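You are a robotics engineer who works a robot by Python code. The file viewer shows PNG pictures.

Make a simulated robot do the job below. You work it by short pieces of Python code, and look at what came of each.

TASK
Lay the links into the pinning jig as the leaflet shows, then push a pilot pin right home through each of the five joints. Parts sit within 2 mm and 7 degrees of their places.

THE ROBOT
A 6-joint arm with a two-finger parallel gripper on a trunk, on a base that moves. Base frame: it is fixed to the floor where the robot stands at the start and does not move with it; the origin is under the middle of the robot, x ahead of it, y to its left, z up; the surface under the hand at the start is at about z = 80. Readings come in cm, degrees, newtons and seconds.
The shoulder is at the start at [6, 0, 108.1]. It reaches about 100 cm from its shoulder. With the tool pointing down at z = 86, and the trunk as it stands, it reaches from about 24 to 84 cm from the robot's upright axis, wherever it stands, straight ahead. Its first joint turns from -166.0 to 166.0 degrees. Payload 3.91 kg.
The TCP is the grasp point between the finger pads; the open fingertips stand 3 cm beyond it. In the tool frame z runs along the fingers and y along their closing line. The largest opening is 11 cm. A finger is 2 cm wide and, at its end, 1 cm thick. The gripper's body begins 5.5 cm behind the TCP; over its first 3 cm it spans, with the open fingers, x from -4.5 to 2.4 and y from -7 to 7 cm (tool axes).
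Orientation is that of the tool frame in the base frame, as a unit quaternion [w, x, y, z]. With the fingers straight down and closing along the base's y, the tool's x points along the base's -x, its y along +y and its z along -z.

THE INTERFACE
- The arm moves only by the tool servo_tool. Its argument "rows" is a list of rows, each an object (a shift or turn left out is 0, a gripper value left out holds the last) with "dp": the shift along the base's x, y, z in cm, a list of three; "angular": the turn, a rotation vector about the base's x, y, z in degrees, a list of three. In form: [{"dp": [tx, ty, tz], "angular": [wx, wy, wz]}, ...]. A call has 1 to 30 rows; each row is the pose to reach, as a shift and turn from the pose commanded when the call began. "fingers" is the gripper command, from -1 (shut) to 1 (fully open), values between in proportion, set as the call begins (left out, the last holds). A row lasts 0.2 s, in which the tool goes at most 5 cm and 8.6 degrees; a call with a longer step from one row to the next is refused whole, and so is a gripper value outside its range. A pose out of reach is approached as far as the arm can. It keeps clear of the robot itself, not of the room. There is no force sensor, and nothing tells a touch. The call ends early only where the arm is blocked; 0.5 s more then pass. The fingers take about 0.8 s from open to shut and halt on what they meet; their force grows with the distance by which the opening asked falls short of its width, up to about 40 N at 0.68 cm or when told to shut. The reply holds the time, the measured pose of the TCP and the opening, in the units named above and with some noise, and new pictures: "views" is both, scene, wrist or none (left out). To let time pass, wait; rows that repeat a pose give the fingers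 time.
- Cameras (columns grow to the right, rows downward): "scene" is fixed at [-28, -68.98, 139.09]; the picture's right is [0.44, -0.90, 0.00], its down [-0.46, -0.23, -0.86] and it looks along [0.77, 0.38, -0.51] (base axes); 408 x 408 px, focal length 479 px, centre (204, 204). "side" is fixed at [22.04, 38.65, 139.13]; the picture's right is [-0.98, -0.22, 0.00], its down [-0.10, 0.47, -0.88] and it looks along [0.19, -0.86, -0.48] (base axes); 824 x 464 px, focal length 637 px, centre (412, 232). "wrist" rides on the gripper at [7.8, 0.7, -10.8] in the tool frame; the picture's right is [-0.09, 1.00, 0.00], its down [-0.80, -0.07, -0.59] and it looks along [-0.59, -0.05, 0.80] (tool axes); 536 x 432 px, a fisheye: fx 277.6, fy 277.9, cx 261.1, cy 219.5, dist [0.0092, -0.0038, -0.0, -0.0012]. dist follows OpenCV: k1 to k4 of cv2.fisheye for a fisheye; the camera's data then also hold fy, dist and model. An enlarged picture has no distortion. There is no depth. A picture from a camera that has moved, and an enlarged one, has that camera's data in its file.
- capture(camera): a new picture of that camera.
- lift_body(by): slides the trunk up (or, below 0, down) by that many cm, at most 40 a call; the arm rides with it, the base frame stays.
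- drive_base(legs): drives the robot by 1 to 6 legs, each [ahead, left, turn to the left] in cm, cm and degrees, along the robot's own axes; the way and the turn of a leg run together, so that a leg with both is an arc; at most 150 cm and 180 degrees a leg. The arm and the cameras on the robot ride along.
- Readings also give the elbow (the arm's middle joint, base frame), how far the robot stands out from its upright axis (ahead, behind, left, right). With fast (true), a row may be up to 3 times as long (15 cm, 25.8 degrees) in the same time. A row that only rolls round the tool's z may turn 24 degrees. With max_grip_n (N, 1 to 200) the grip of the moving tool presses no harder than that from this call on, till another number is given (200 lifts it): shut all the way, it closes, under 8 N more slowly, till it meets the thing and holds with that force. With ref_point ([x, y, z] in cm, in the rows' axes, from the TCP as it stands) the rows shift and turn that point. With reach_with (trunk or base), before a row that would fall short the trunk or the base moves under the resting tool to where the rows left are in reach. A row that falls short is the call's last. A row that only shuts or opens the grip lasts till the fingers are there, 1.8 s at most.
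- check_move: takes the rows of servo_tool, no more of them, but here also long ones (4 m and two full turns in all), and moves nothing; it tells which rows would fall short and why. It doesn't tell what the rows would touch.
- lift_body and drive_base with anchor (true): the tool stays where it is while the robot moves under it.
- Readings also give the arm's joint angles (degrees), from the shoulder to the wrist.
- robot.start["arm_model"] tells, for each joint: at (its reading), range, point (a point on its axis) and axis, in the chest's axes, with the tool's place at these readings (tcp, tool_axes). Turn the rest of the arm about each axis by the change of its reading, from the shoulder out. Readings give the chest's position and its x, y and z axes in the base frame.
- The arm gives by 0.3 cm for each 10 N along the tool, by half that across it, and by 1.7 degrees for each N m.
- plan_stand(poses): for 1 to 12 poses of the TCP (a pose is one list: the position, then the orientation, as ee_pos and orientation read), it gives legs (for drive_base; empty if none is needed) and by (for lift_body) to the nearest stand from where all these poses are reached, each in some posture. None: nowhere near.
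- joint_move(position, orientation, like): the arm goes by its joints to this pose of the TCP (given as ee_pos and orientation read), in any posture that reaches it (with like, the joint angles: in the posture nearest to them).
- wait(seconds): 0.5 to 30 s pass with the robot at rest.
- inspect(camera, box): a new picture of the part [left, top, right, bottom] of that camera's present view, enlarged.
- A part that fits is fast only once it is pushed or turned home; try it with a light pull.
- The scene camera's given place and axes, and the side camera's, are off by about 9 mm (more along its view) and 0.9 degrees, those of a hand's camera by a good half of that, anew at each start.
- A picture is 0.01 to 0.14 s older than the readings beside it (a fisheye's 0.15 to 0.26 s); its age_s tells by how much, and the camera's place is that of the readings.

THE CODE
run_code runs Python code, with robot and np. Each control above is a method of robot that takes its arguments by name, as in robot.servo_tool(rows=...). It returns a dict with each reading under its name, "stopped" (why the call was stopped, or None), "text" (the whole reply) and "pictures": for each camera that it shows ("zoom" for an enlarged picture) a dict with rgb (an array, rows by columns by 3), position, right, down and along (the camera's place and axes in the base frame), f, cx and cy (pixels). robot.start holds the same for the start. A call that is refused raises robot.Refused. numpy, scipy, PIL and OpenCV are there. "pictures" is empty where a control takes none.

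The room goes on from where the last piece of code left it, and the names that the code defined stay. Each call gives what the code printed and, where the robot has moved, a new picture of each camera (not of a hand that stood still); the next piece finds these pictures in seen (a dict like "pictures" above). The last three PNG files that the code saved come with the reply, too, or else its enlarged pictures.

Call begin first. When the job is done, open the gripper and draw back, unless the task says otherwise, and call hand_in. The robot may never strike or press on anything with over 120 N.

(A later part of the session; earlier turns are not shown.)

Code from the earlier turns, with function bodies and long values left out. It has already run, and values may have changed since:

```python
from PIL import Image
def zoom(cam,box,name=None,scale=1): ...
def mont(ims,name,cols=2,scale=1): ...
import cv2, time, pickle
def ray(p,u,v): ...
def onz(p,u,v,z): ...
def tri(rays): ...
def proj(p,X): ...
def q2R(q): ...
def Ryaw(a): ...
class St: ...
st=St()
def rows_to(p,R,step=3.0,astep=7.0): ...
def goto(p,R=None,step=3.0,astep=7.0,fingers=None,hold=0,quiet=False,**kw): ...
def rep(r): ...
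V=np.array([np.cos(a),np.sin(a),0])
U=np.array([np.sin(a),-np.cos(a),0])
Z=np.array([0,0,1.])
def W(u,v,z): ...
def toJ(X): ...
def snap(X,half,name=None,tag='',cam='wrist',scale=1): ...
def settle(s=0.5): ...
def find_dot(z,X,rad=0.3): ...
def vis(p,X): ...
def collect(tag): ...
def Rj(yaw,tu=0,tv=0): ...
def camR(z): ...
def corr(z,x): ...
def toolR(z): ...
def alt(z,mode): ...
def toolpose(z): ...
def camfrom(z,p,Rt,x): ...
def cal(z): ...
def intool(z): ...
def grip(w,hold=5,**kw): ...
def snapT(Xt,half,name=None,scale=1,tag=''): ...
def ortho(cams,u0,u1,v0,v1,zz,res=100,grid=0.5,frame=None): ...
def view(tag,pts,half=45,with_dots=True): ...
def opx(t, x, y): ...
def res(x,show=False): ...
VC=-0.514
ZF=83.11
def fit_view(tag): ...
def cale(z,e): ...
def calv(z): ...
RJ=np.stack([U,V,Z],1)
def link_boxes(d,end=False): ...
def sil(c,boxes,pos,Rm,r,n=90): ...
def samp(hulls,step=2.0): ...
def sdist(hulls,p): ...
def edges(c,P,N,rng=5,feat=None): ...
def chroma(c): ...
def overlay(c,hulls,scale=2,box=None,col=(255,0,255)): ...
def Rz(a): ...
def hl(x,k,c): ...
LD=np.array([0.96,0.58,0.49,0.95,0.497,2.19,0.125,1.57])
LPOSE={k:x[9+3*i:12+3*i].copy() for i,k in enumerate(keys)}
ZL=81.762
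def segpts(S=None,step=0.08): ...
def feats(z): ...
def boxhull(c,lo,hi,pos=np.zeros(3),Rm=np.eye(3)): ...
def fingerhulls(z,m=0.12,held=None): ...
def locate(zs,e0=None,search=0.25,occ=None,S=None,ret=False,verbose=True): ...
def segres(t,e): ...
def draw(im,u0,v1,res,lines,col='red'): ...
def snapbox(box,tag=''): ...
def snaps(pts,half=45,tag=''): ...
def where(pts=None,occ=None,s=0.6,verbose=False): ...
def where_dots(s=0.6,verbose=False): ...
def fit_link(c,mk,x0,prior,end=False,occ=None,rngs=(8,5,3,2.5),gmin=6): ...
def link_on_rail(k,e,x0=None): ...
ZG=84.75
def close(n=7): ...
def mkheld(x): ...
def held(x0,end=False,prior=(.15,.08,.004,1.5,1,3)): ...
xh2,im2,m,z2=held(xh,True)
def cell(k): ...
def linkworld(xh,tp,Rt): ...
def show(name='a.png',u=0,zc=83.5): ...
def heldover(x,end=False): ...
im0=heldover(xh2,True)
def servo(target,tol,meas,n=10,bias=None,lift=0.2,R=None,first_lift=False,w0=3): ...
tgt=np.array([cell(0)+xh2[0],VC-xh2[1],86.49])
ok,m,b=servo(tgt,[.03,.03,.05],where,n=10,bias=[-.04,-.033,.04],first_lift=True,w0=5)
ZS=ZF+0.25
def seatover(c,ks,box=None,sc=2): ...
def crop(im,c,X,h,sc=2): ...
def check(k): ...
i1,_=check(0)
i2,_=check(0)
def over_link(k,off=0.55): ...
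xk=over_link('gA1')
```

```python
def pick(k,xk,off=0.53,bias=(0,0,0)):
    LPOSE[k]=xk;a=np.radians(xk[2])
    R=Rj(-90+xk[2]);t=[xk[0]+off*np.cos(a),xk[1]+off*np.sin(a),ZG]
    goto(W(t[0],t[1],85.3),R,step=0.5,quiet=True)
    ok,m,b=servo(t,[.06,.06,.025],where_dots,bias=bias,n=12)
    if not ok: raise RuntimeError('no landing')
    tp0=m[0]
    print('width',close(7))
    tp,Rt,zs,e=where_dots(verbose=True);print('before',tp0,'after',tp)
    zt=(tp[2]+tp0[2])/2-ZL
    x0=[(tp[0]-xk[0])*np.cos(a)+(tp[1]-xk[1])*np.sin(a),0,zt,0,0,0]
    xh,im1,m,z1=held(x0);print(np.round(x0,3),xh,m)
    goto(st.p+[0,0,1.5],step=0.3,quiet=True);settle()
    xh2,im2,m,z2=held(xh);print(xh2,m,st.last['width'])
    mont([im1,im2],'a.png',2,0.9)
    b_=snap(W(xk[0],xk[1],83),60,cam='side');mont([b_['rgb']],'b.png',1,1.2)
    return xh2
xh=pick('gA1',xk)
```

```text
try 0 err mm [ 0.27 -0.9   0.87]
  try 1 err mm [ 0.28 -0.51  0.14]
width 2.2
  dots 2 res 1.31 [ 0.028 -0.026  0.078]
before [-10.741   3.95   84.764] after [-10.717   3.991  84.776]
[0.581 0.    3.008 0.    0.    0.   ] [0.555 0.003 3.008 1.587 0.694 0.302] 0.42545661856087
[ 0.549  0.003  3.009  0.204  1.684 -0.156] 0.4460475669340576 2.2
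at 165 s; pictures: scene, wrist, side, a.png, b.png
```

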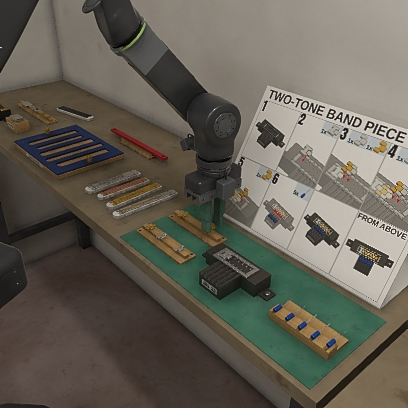

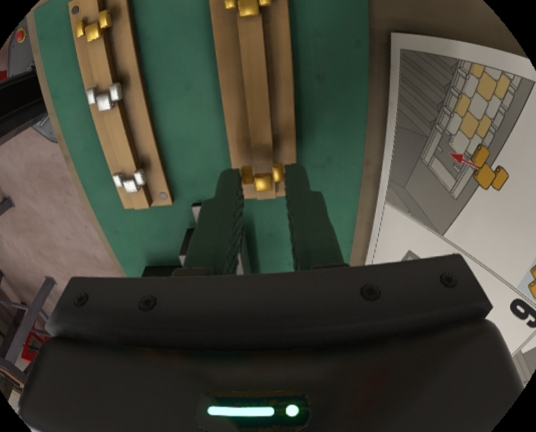

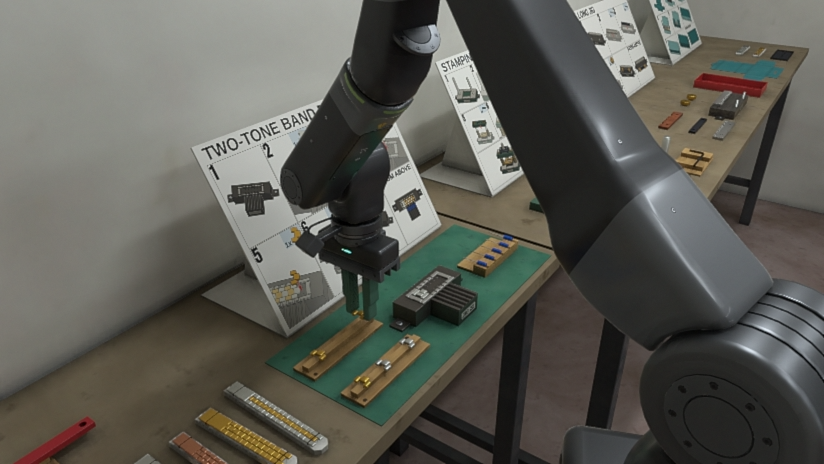

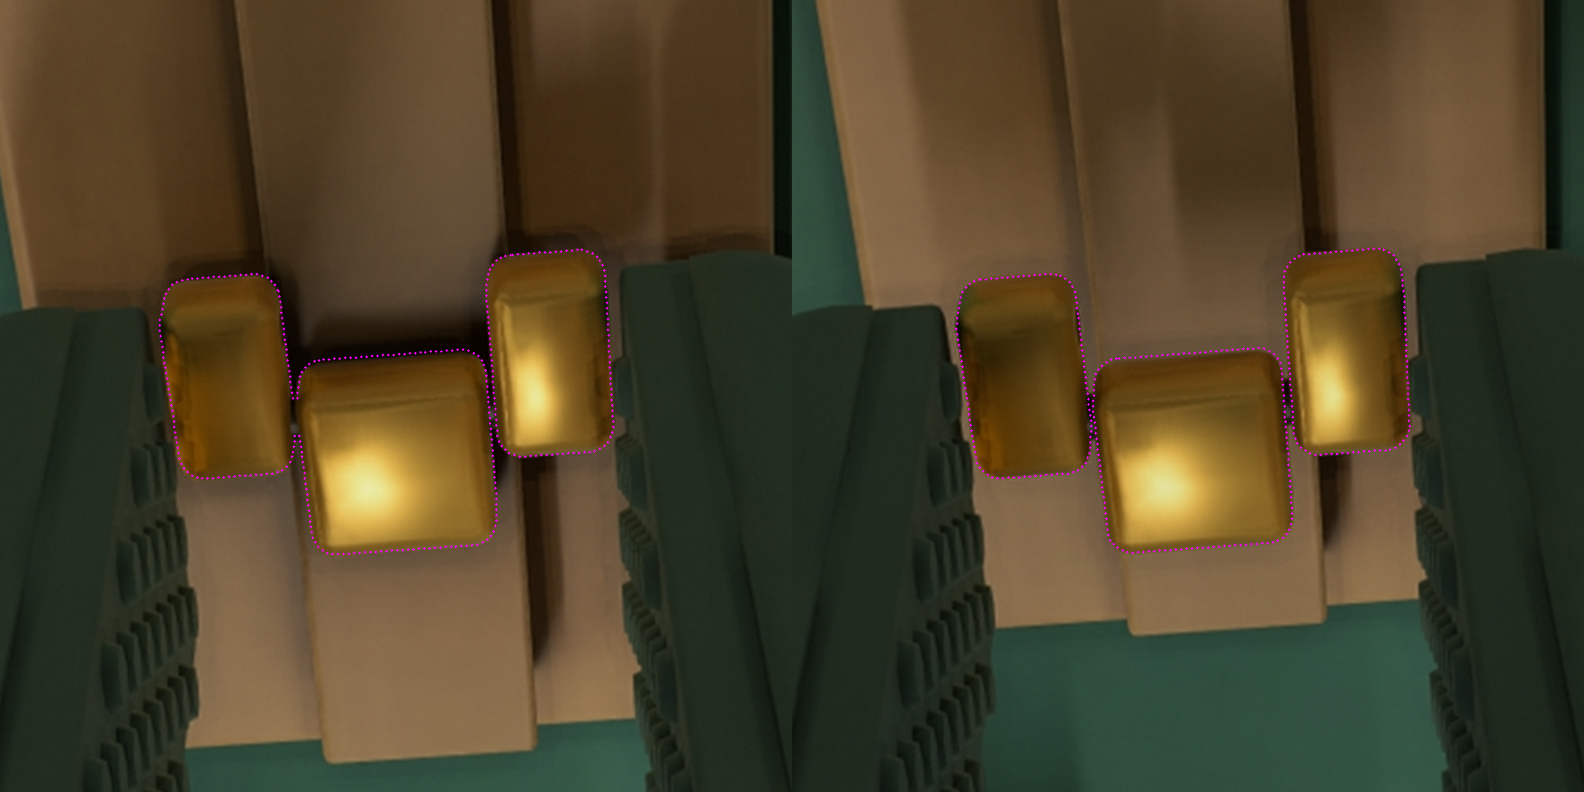

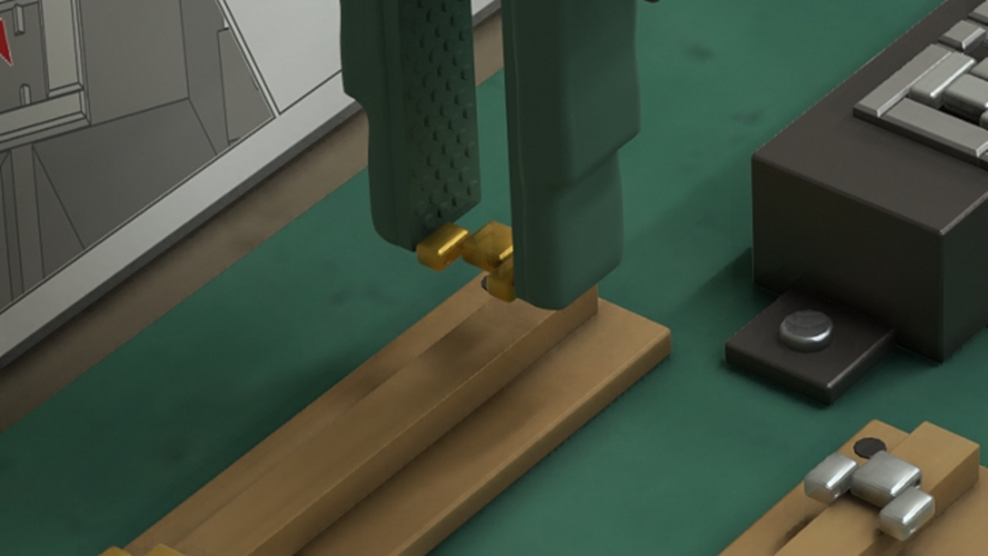

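```python
def hover(k,xh,du=0.01,bias=(-.03,-.035,.03)):
    goto(np.r_[st.p[:2],88.7],step=1,quiet=True)
    tgt=np.array([cell(k)+du+xh[0],VC-xh[1],84.02+xh[2]])
    goto(W(tgt[0],tgt[1],88.7),Rj(-90),step=1.5,quiet=True)
    goto(W(*(tgt+[0,0,0.4])),step=0.5,quiet=True)
    ok,m,b=servo(tgt,[.05,.05,.07],where,n=6,bias=bias);print(ok,b,linkworld(xh,m[0],m[1]))
    Image.fromarray(heldover(xh)).save('b.png');show(u=cell(k));return b
b=hover(1,xh)
```

```text
try 0 err mm [-0.47 -0.5   0.43]
True [-0.042 -0.047  0.041] (array([-0.864, -0.571, 84.064]), array([0.101, 1.776, 0.063]))
at 170 s; pictures: scene, wrist, side, b.png, a.png
```

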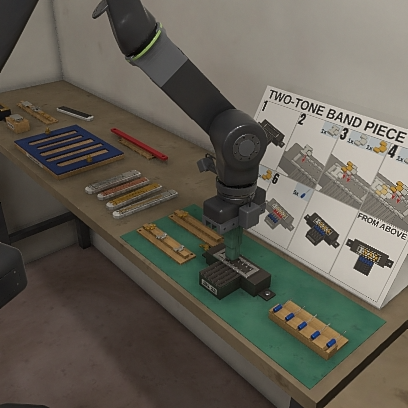

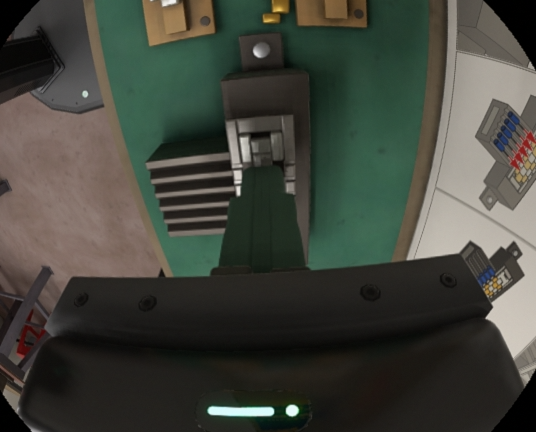

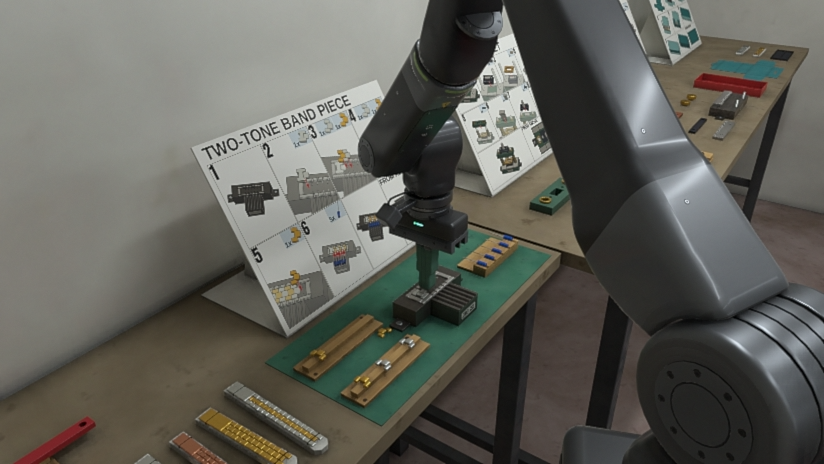

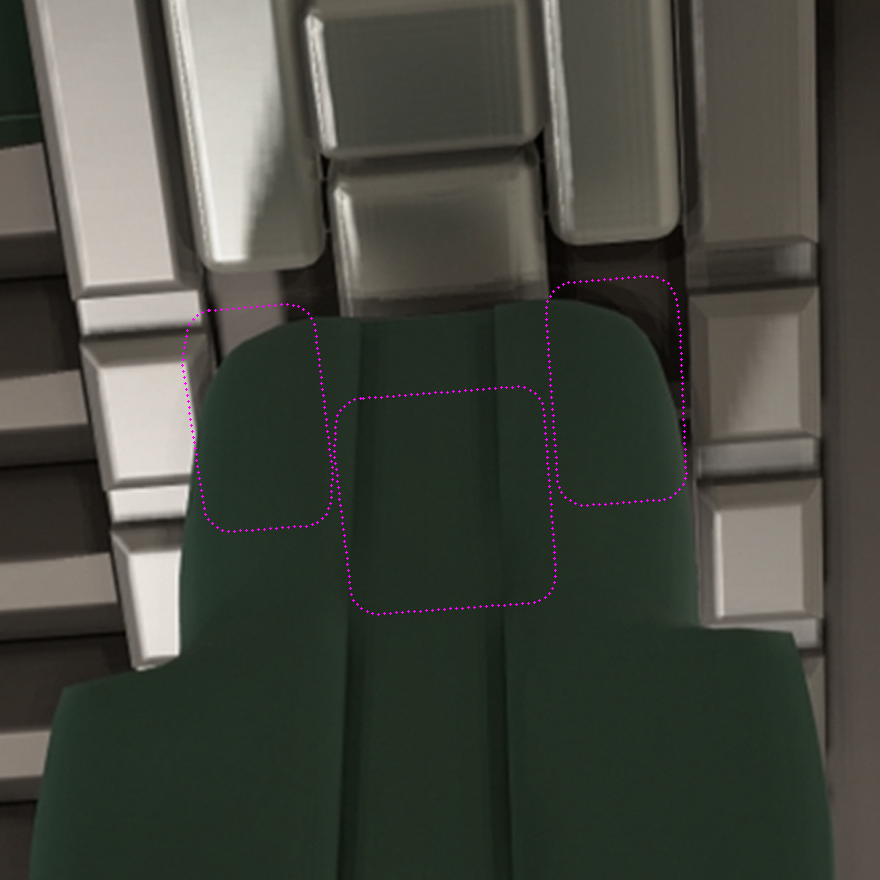

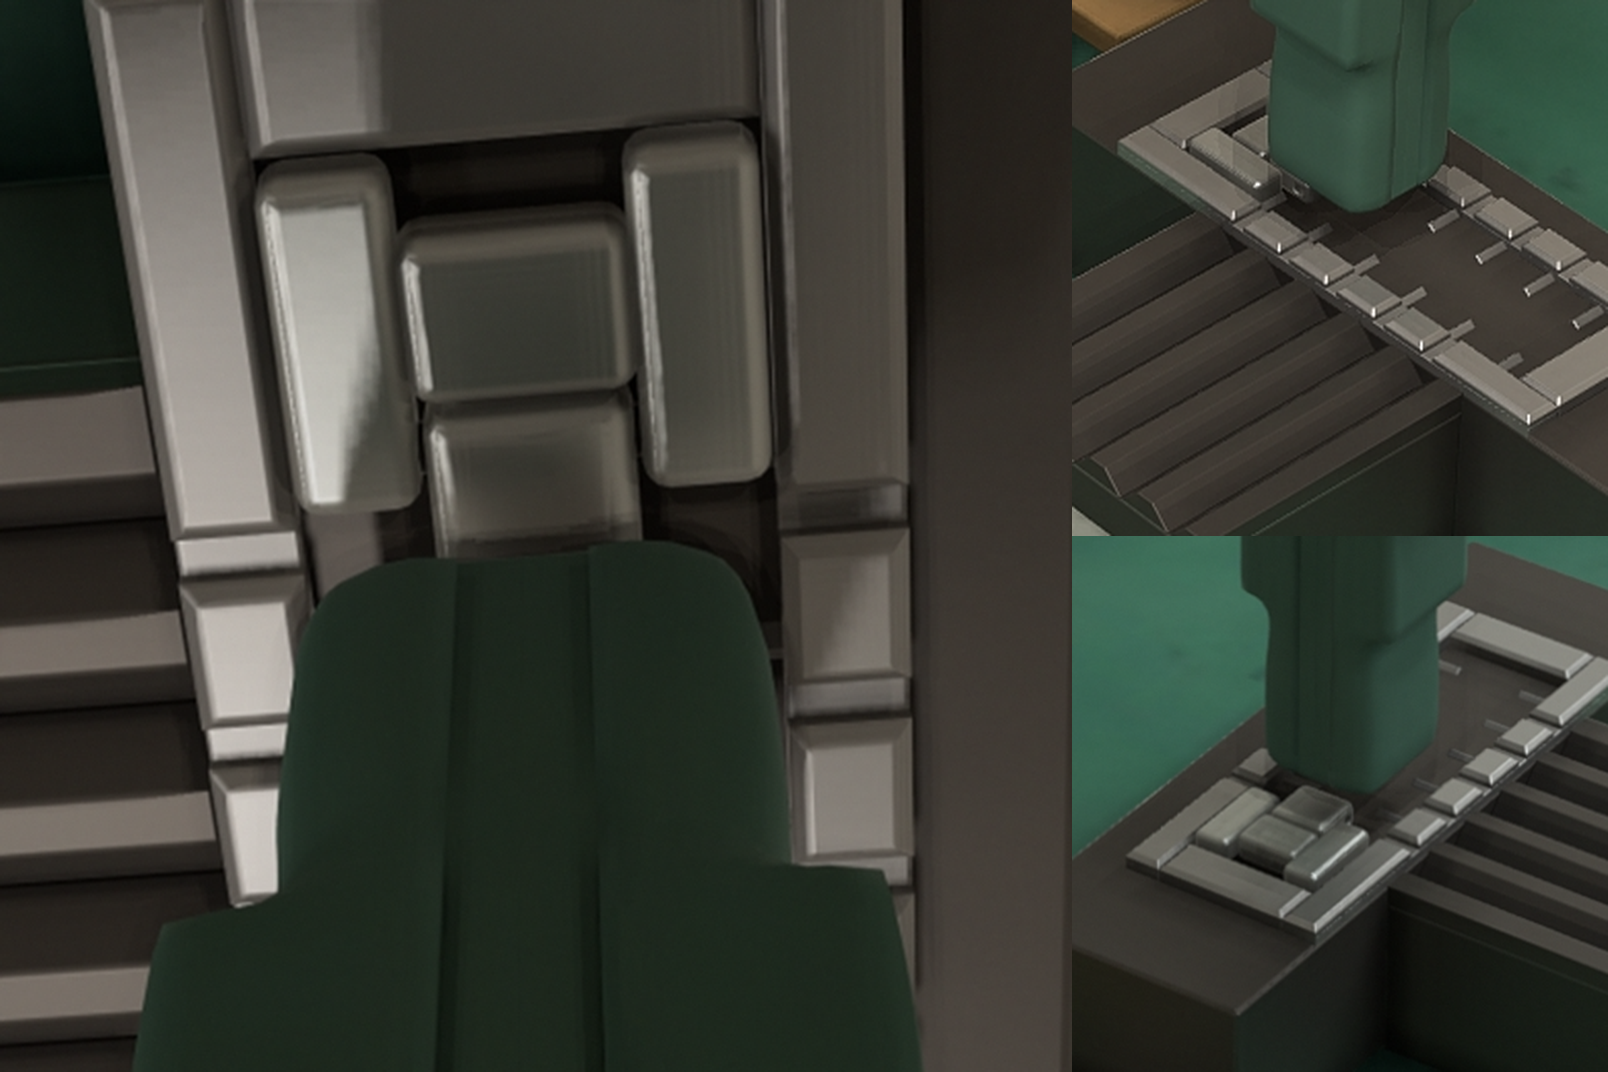

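```python
goto(np.r_[st.p[:2],89],step=1,quiet=True);grip(5)
goto(W(-6,1,89),quiet=True)
tp,Rt,zs,e=where_dots(verbose=True)
X=W(-9.6,0.8,80.4)
z=snaps([X])[0];cF=cale(z,e)
a=snap(X,34,cam='scene');b_=snap(X,68,cam='side')
mont([ortho([cF],-12,-7,-1.7,3.3,80.5,150,0.5),Image.fromarray(z['rgb']).resize((750,750))],'a.png',2)
mont([a['rgb'],b_['rgb']],'b.png',2,1)
```

```text
dots 2 res 1.12 [-0.024 -0.014  0.067]
at 175 s; pictures: scene, wrist, side, a.png, b.png
```

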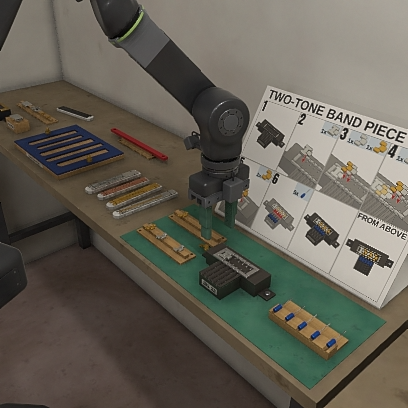

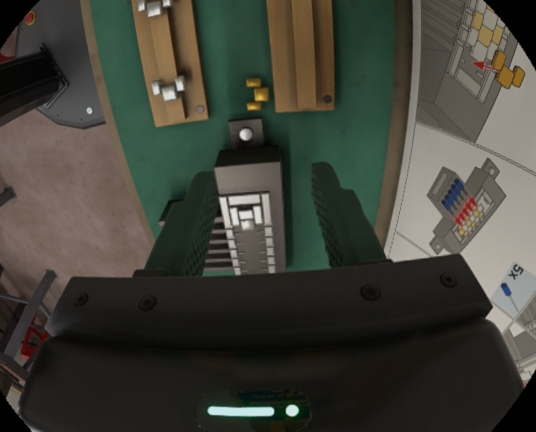

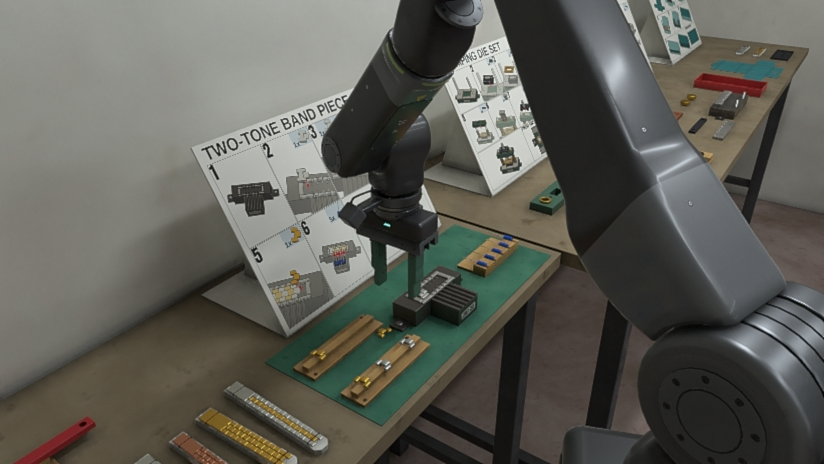

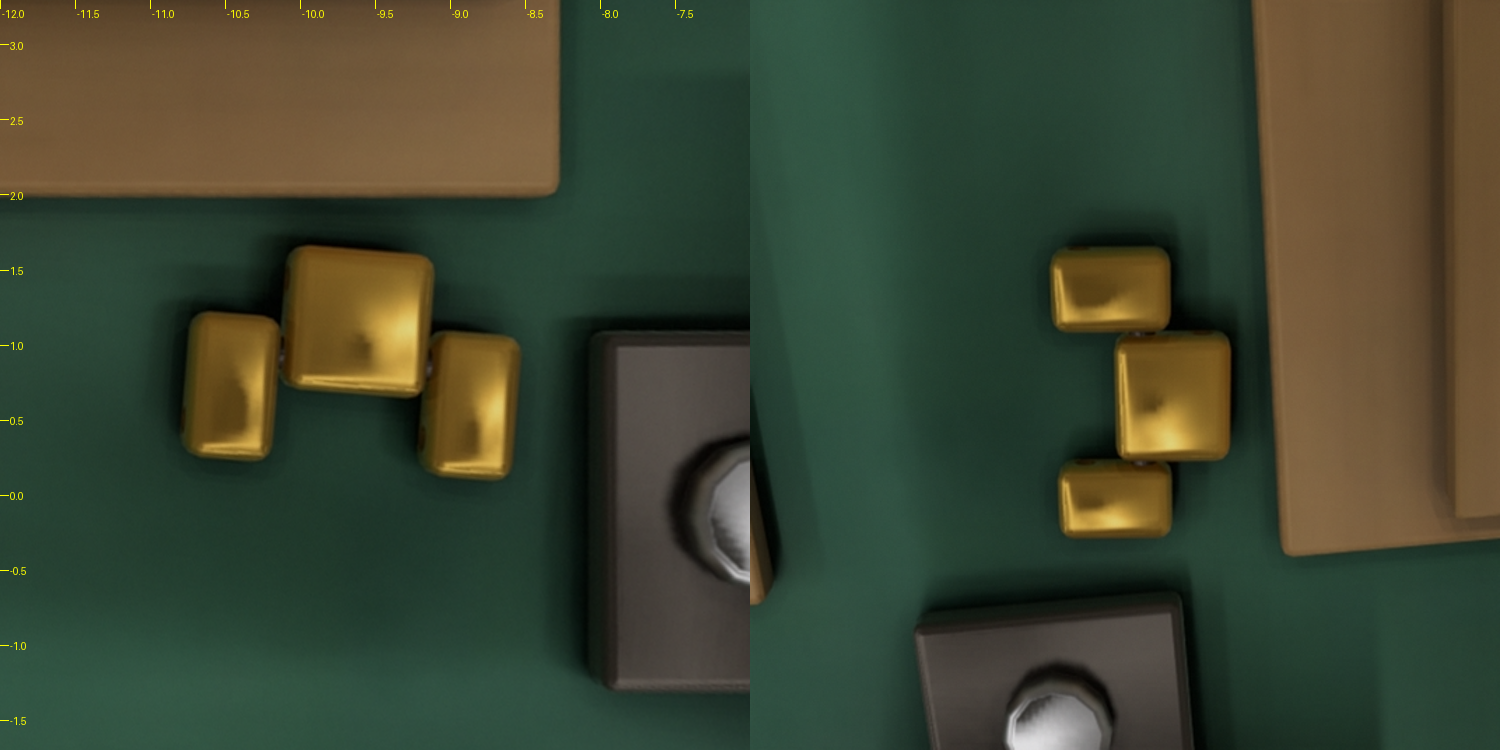

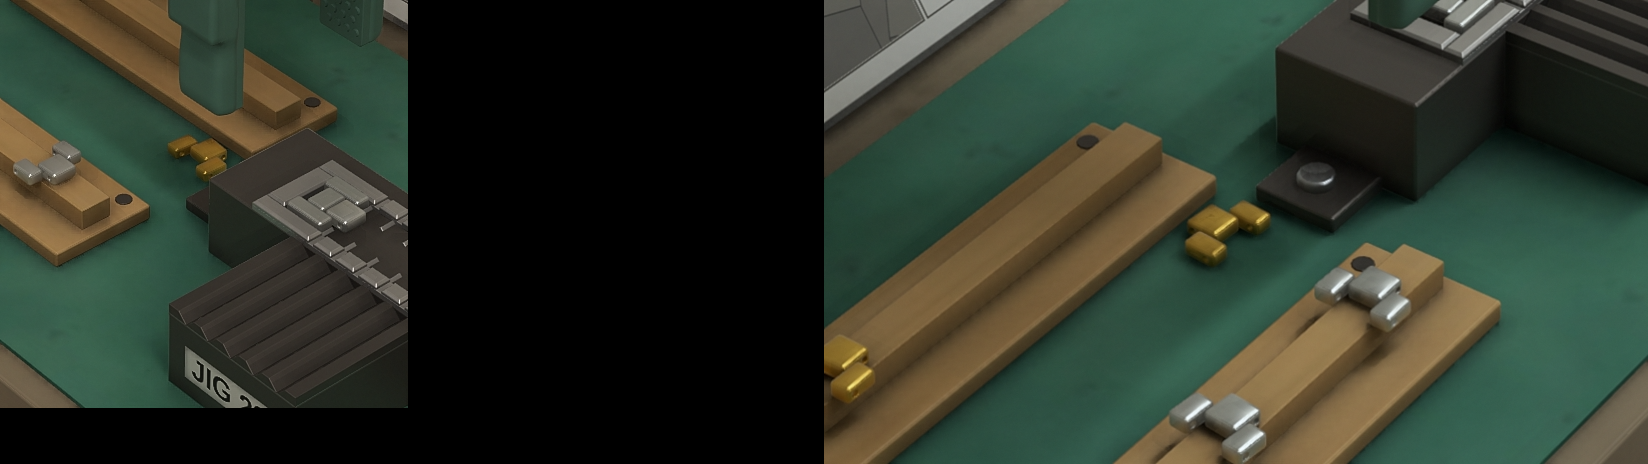

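```python
ZM=80.36
xf,H,m=fit_link(cF,lambda x:(W(x[0],x[1],ZM),RJ@Rz(x[2])),[-9.66,0.66,85.5],[.3,.3,8]);print(xf,m)
grip(0,hold=8,max_grip_n=15)
goto(W(-9.72,0.68,86),step=1,quiet=True)
ok,m,b=servo([-9.72,0.68,83.9],[.08,.08,.1],where_dots,bias=[0,-.03,.03]);print(ok,b)
goto(W(*(np.array([-9.72,0.68,83.53])-b)),step=0.1,quiet=True)
tp,Rt,zs,e=where_dots(verbose=True);print(tp,toJ(st.p))
X=W(-9.7,0.7,80.6);a=snap(X,34,cam='scene');b_=snap(X,68,cam='side')
mont([a['rgb'],b_['rgb'][:,200:624]],'a.png',2,1.6)
```

```text
[-9.646  0.662 85.311] 0.46633753033304304
  try 0 err mm [-0.11 -0.87  0.22]
  try 1 err mm [ 0.18  0.04 -0.4 ]
True [ 0.001 -0.051  0.028]
  dots 2 res 1.76 [0.096 0.01  0.105]
[-9.689  0.611 83.656] [-9.721  0.731 83.502]
at 186 s; pictures: scene, wrist, side, a.png
```

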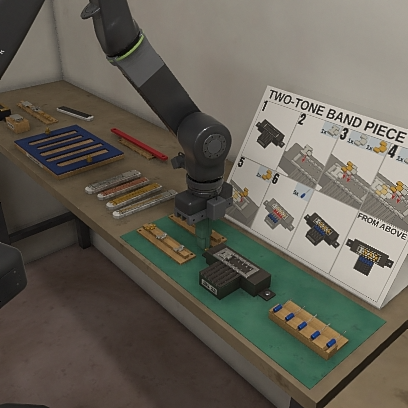

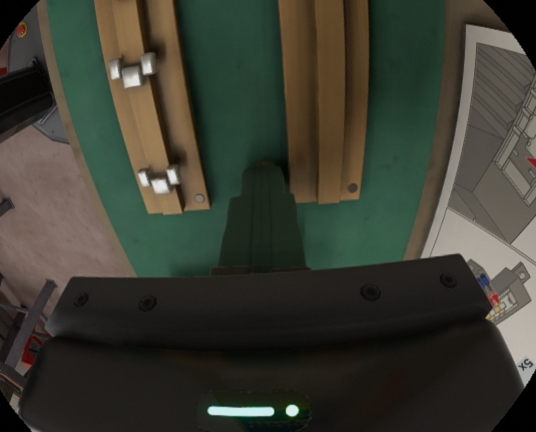

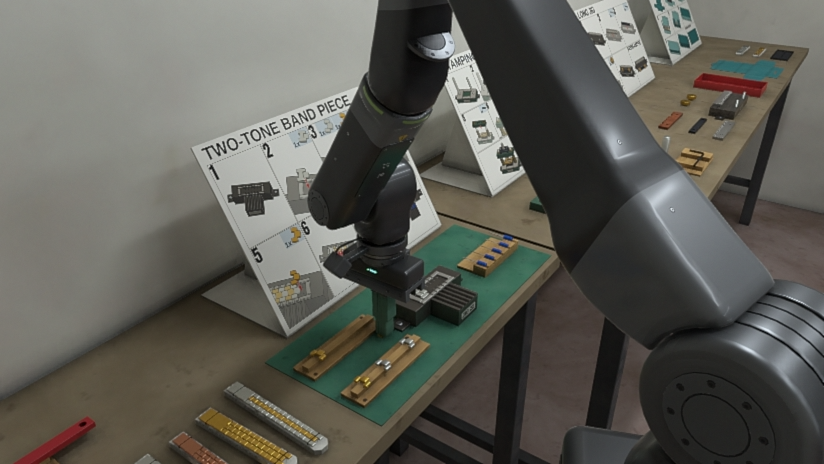

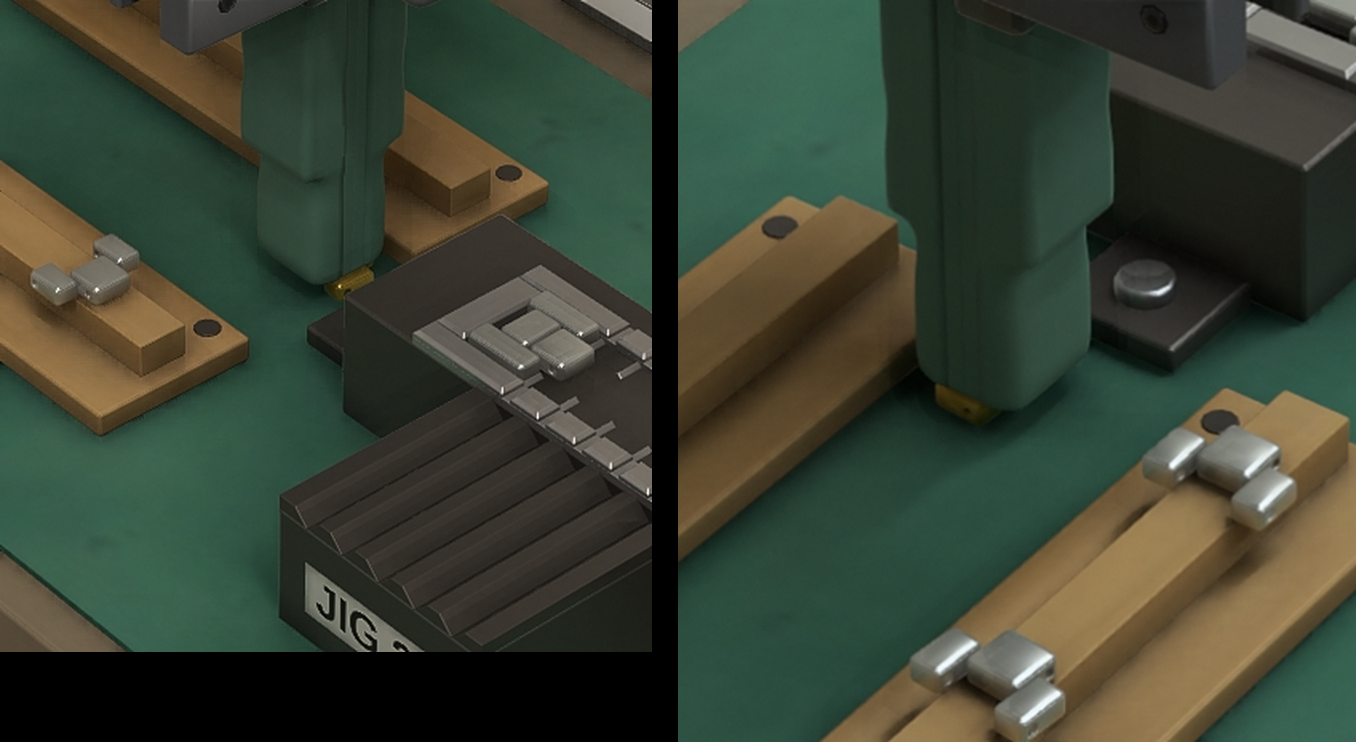

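```python
goto(st.p+U*-1.2+V*-0.35+Z*-0.02,step=0.1,quiet=True)
tp,Rt,zs,e=where_dots(verbose=True);print(tp,toJ(st.p))
X=W(-10.5,0.5,80.6);a=snap(X,34,cam='scene');b_=snap(X,68,cam='side')
mont([a['rgb'],b_['rgb'][:,200:624]],'a.png',2,1.6)
```

```text
dots 2 res 1.41 [ 0.004 -0.09   0.038]
[-10.842   0.309  83.66 ] [-10.921   0.381  83.482]
at 189 s; pictures: scene, wrist, side, a.png
```

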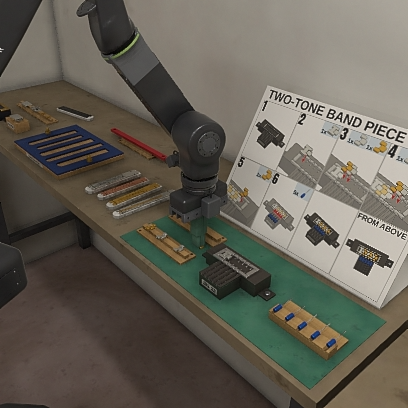

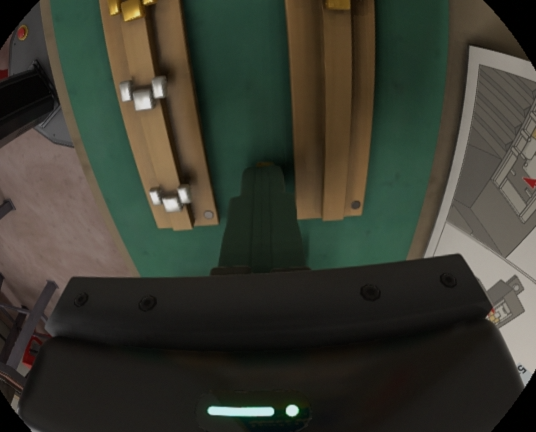

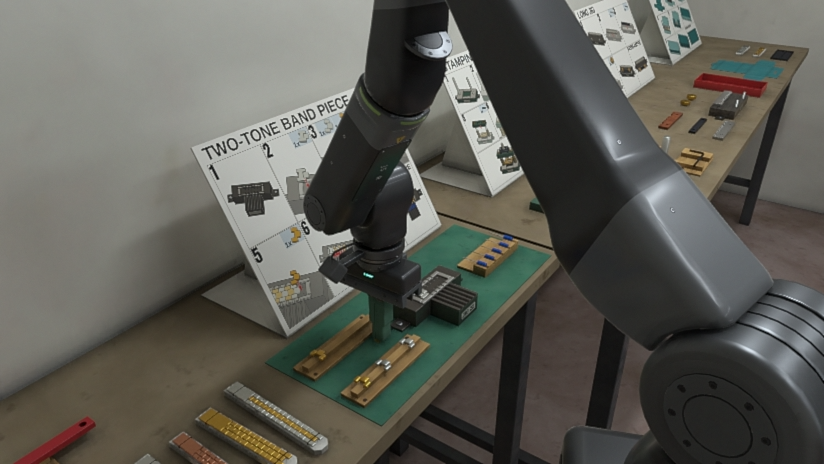

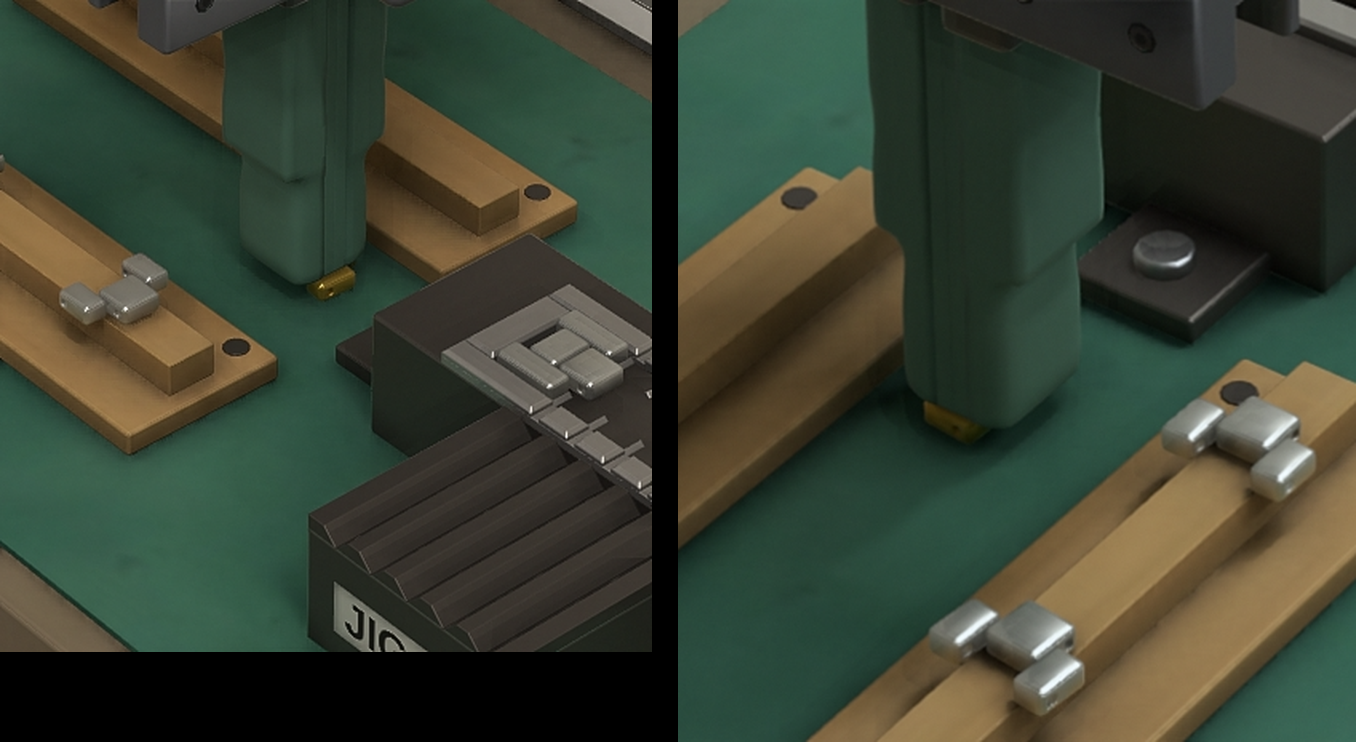

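```python
goto(st.p+U*-3.0+V*-0.8+Z*0.02,step=0.15,quiet=True)
goto(st.p+Z*0.6,step=0.2,quiet=True);goto(st.p+Z*3,step=1,quiet=True);grip(4)
goto(W(-19,-0.5,87),quiet=True)
tp,Rt,zs,e=where_dots(verbose=True)
cO=cale(snaps([W(-13.9,-0.4,ZM)])[0],e)
xf,H,m=fit_link(cO,lambda x:(W(x[0],x[1],ZM),RJ@Rz(x[2])),[-13.75,-0.42,85.3],[.3,.3,8],rngs=(14,8,5,3,2.5));print(xf,m)
i1=overlay(cO,H,3,130)
goto(W(-14,0,89),quiet=True)
goto(W(xf[0],xf[1]+0.5,87),Rj(-90+xf[2]),quiet=True)
tp,Rt,zs,e=where_dots(verbose=True)
cO2=cale(snaps([W(xf[0],xf[1],ZM)])[0],e)
xf2,H,m=fit_link(cO2,lambda x:(W(x[0],x[1],ZM),RJ@Rz(x[2])),xf,[.3,.3,8]);print(xf2,m)
mont([i1,overlay(cO2,H,3,130)],'a.png',2)
```

```text
dots 2 res 1.51 [ 0.051 -0.077  0.017]
[-13.838  -0.481  85.184] 0.047055582184214795
  dots 3 res 0.73 [ 0.025 -0.037 -0.033]
[-13.836  -0.464  85.377] 0.4565242083137268
at 204 s; pictures: scene, wrist, side, a.png
```

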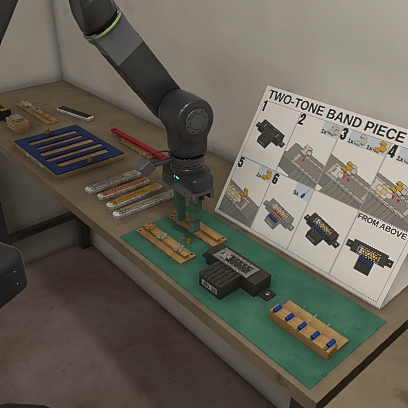

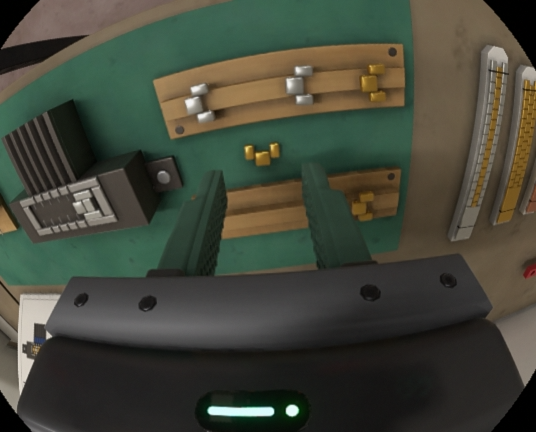

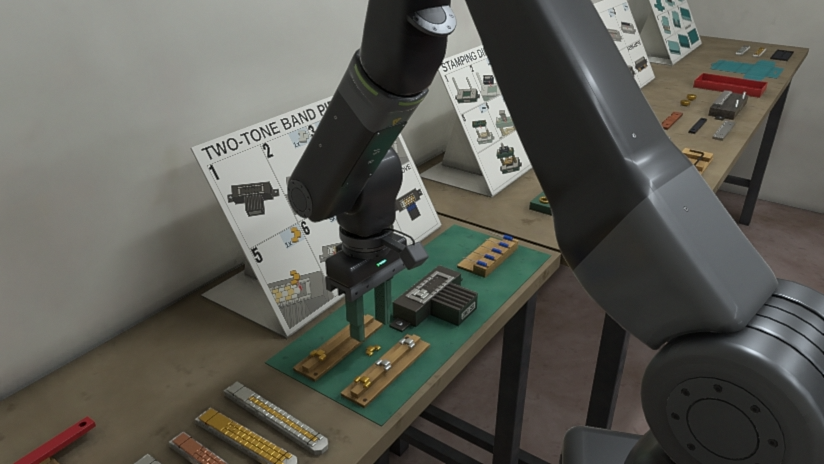

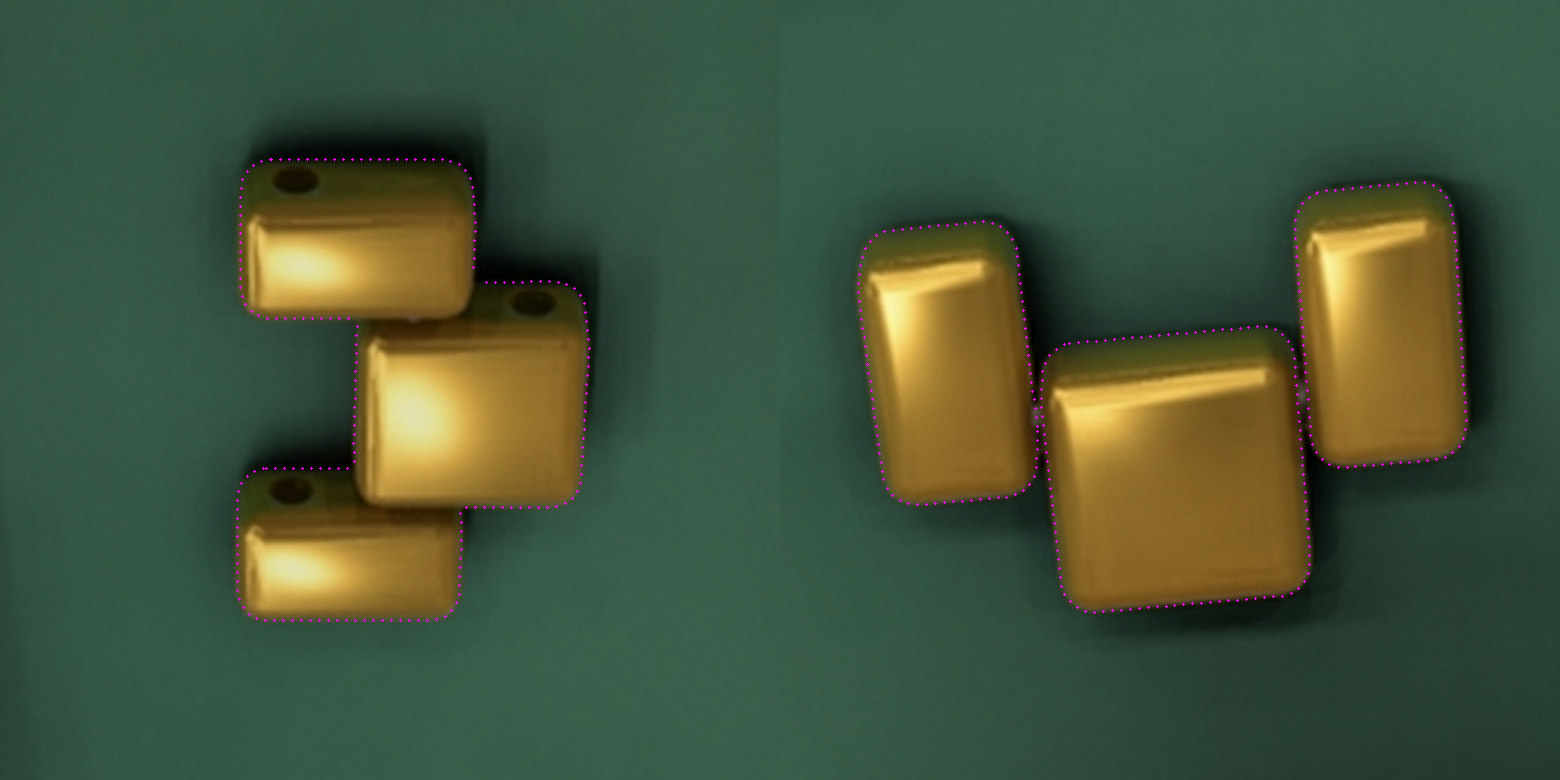

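```python
def pick(xk,zl=ZL,off=0.47,bias=(0,-.03,.03),depth=2.87,force=16):
    a=np.radians(xk[2])
    R=Rj(-90+xk[2]);t=[xk[0]+off*np.cos(a),xk[1]+off*np.sin(a),zl+depth]
    goto(W(t[0],t[1],t[2]+0.7),R,step=0.5,quiet=True)
    ok,m,b=servo(t,[.06,.06,.03],where_dots,bias=bias,n=12)
    if not ok: raise RuntimeError('no landing')
    tp0=m[0]
    print('width',close(force))
    tp,Rt,zs,e=where_dots(verbose=True);print('before',tp0,'after',tp)
    zt=(tp[2]+tp0[2])/2-zl
    x0=[(tp[0]-xk[0])*np.cos(a)+(tp[1]-xk[1])*np.sin(a),0,zt,0,0,0]
    xh,im1,m,z1=held(x0);print(np.round(x0,3),xh,m)
    goto(st.p+[0,0,0.5],step=0.15,quiet=True);settle(2)
    xh1,im2,m,z2=held(xh);print(xh1,m,st.last['width'])
    p0=st.p.copy()
    for d in ([0,0,1],[0,0,0],[0,0,1],[0,0,0]): goto(p0+d,step=1,quiet=True)
    settle(2)
    xh2,im2,m,z2=held(xh1);print(xh2,m,st.last['width'])
    mont([im1,im2],'a.png',2,0.9)
    b_=snap(W(xk[0],xk[1],zl+1),60,cam='side');mont([b_['rgb']],'b.png',1,1.2)
    return xh2,z2
grip(3.4)
xh,zh=pick(xf2,ZM)
```

```text
try 0 err mm [ 0.33 -1.11 -0.09]
  try 1 err mm [ 0.45 -0.13  0.  ]
width 2.17
  dots 3 res 1.61 [ 0.029 -0.092 -0.026]
before [-13.754  -0.008  83.23 ] after [-13.774   0.008  83.242]
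[0.475 0.    2.876 0.    0.    0.   ] [ 0.451 -0.     2.876  1.496 -1.105  0.668] 0.4419797932714593
[ 0.455 -0.001  2.875  2.112 -1.768  0.809] 0.42663535198406477 2.17
[ 0.456 -0.001  2.875  2.216 -2.043  0.839] 0.4319190487582609 2.17
at 221 s; pictures: scene, wrist, side, a.png, b.png
```

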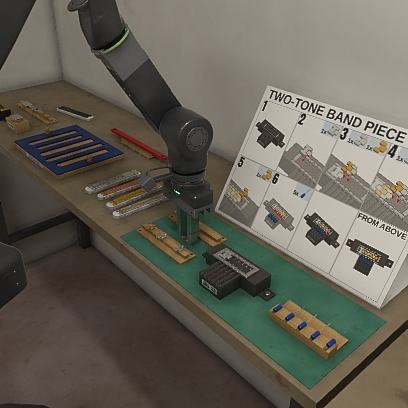

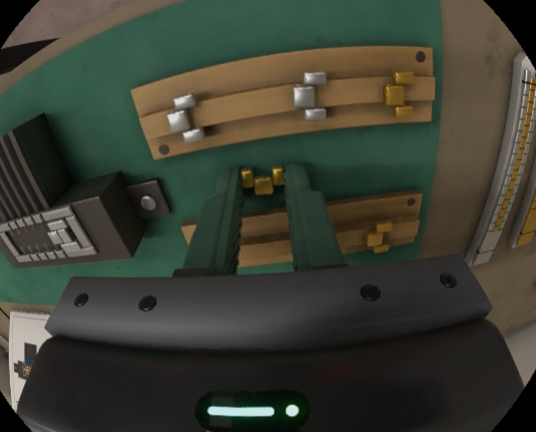

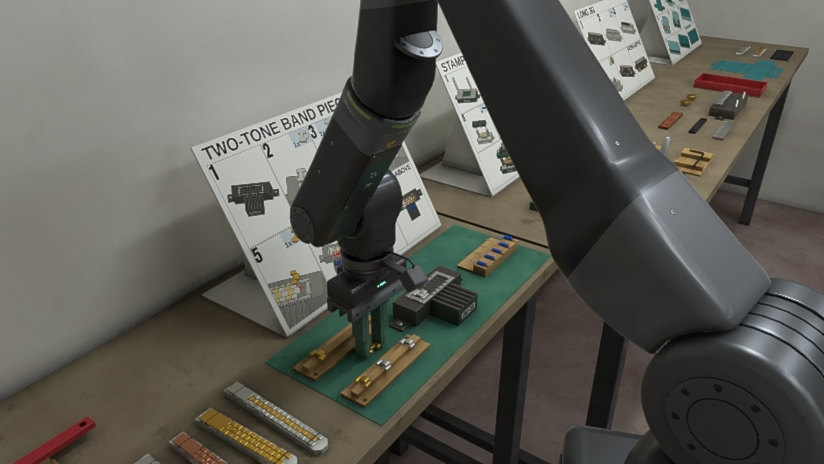

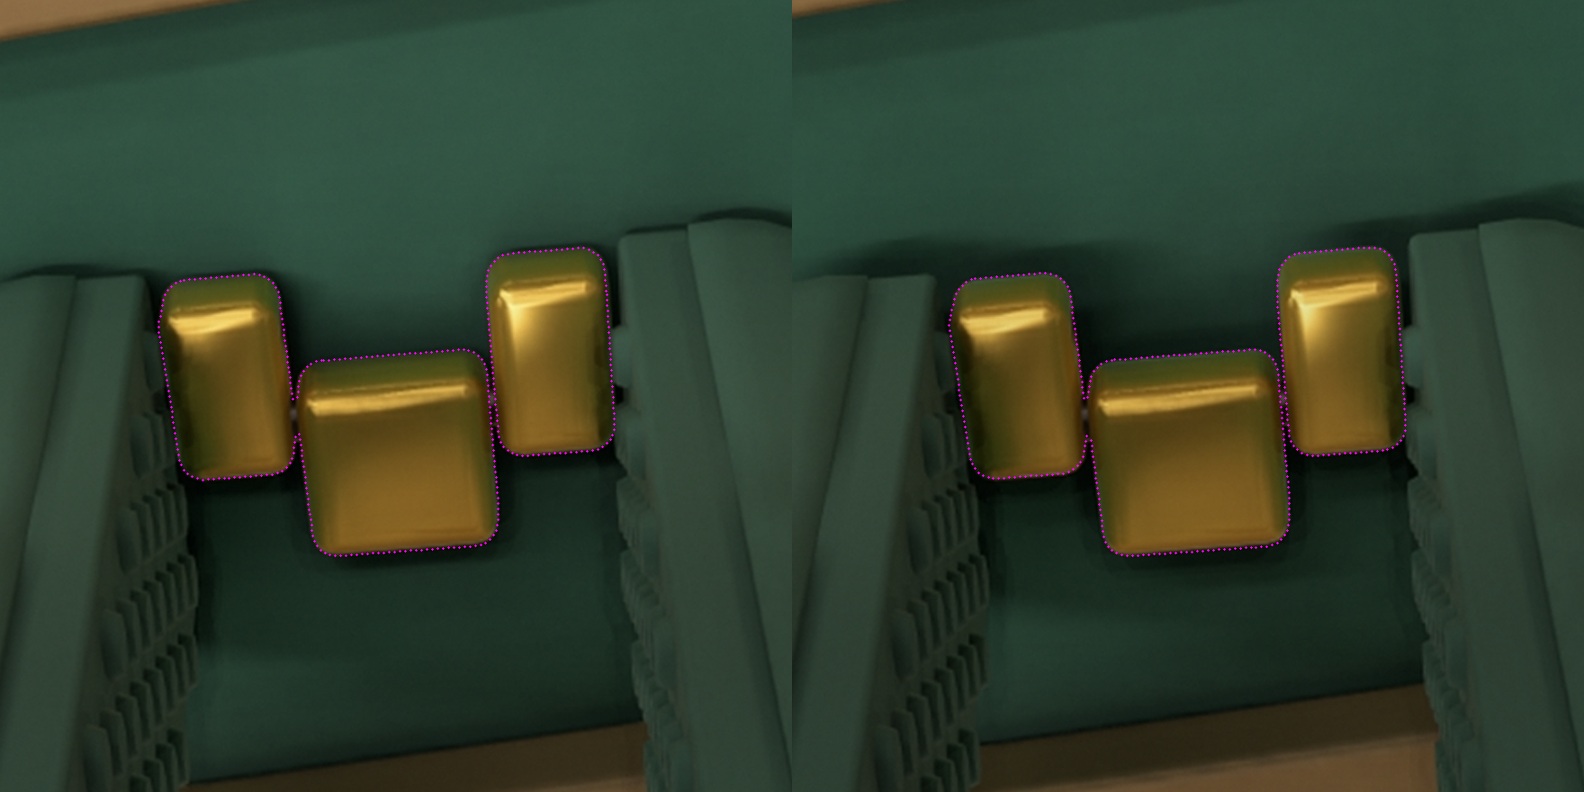

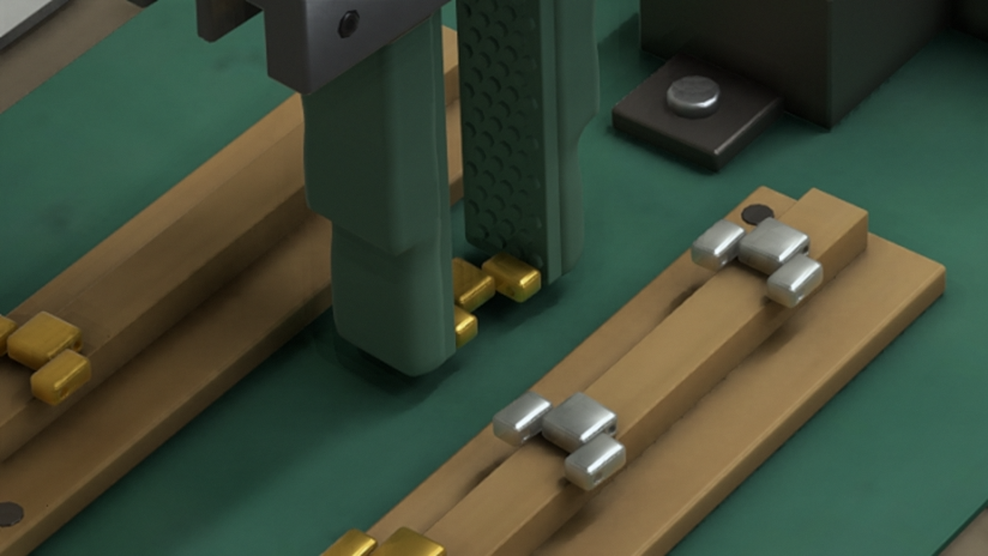

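```python
def holding():
    w=st.last['width']
    if not 2.0<w<2.3: raise RuntimeError('lost, width %s'%w)
def held(x0,end=False,prior=(.15,.08,.004,.1,.1,3)):
    z=snapbox([218,142,308,214]);c=intool(z)
    x,H,m=fit_link(c,mkheld,x0,prior,end,occ=None,rngs=(6,4,2.5))
    return x,overlay(c,H,2,220),m,z
goto(np.r_[st.p[:2],86],step=0.7,quiet=True);holding()
goto(W(-14,0,86),Rj(-90),astep=5,quiet=True);holding();settle()
xh,im,m,z=held(np.r_[xh[:3],0,0,0]);print(xh,m)
Image.fromarray(z['rgb']).resize((1072,1072),Image.LANCZOS).save('c.png')
def hover(k,xh,du=0.01,bias=(-.04,-.045,.04)):
    goto(np.r_[st.p[:2],87.8],step=0.7,quiet=True);holding()
    tgt=np.array([cell(k)+du+xh[0],VC-xh[1],84.0+xh[2]])
    goto(W(tgt[0],tgt[1],87.8),Rj(-90),step=1.0,quiet=True);holding()
    ok,m,b=servo(tgt,[.05,.05,.07],where,n=6,bias=bias);print(ok,b,linkworld(xh,m[0],m[1]));holding()
    Image.fromarray(heldover(xh)).save('b.png');show(u=cell(k));return b
b=hover(1,xh)
```

```text
[0.45  0.002 2.876 0.006 0.013 0.093] 0.43541231241940714
  try 0 err mm [-0.04 -1.02  0.06]
  try 1 err mm [ 0.33 -0.77 -0.23]
  try 2 err mm [-0.04 -0.25 -0.39]
True [-0.035 -0.09   0.03 ] (array([-0.811, -0.542, 83.961]), array([-0.007, -0.09 ,  0.381]))
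at 236 s; pictures: scene, wrist, side, c.png, b.png, a.png
```

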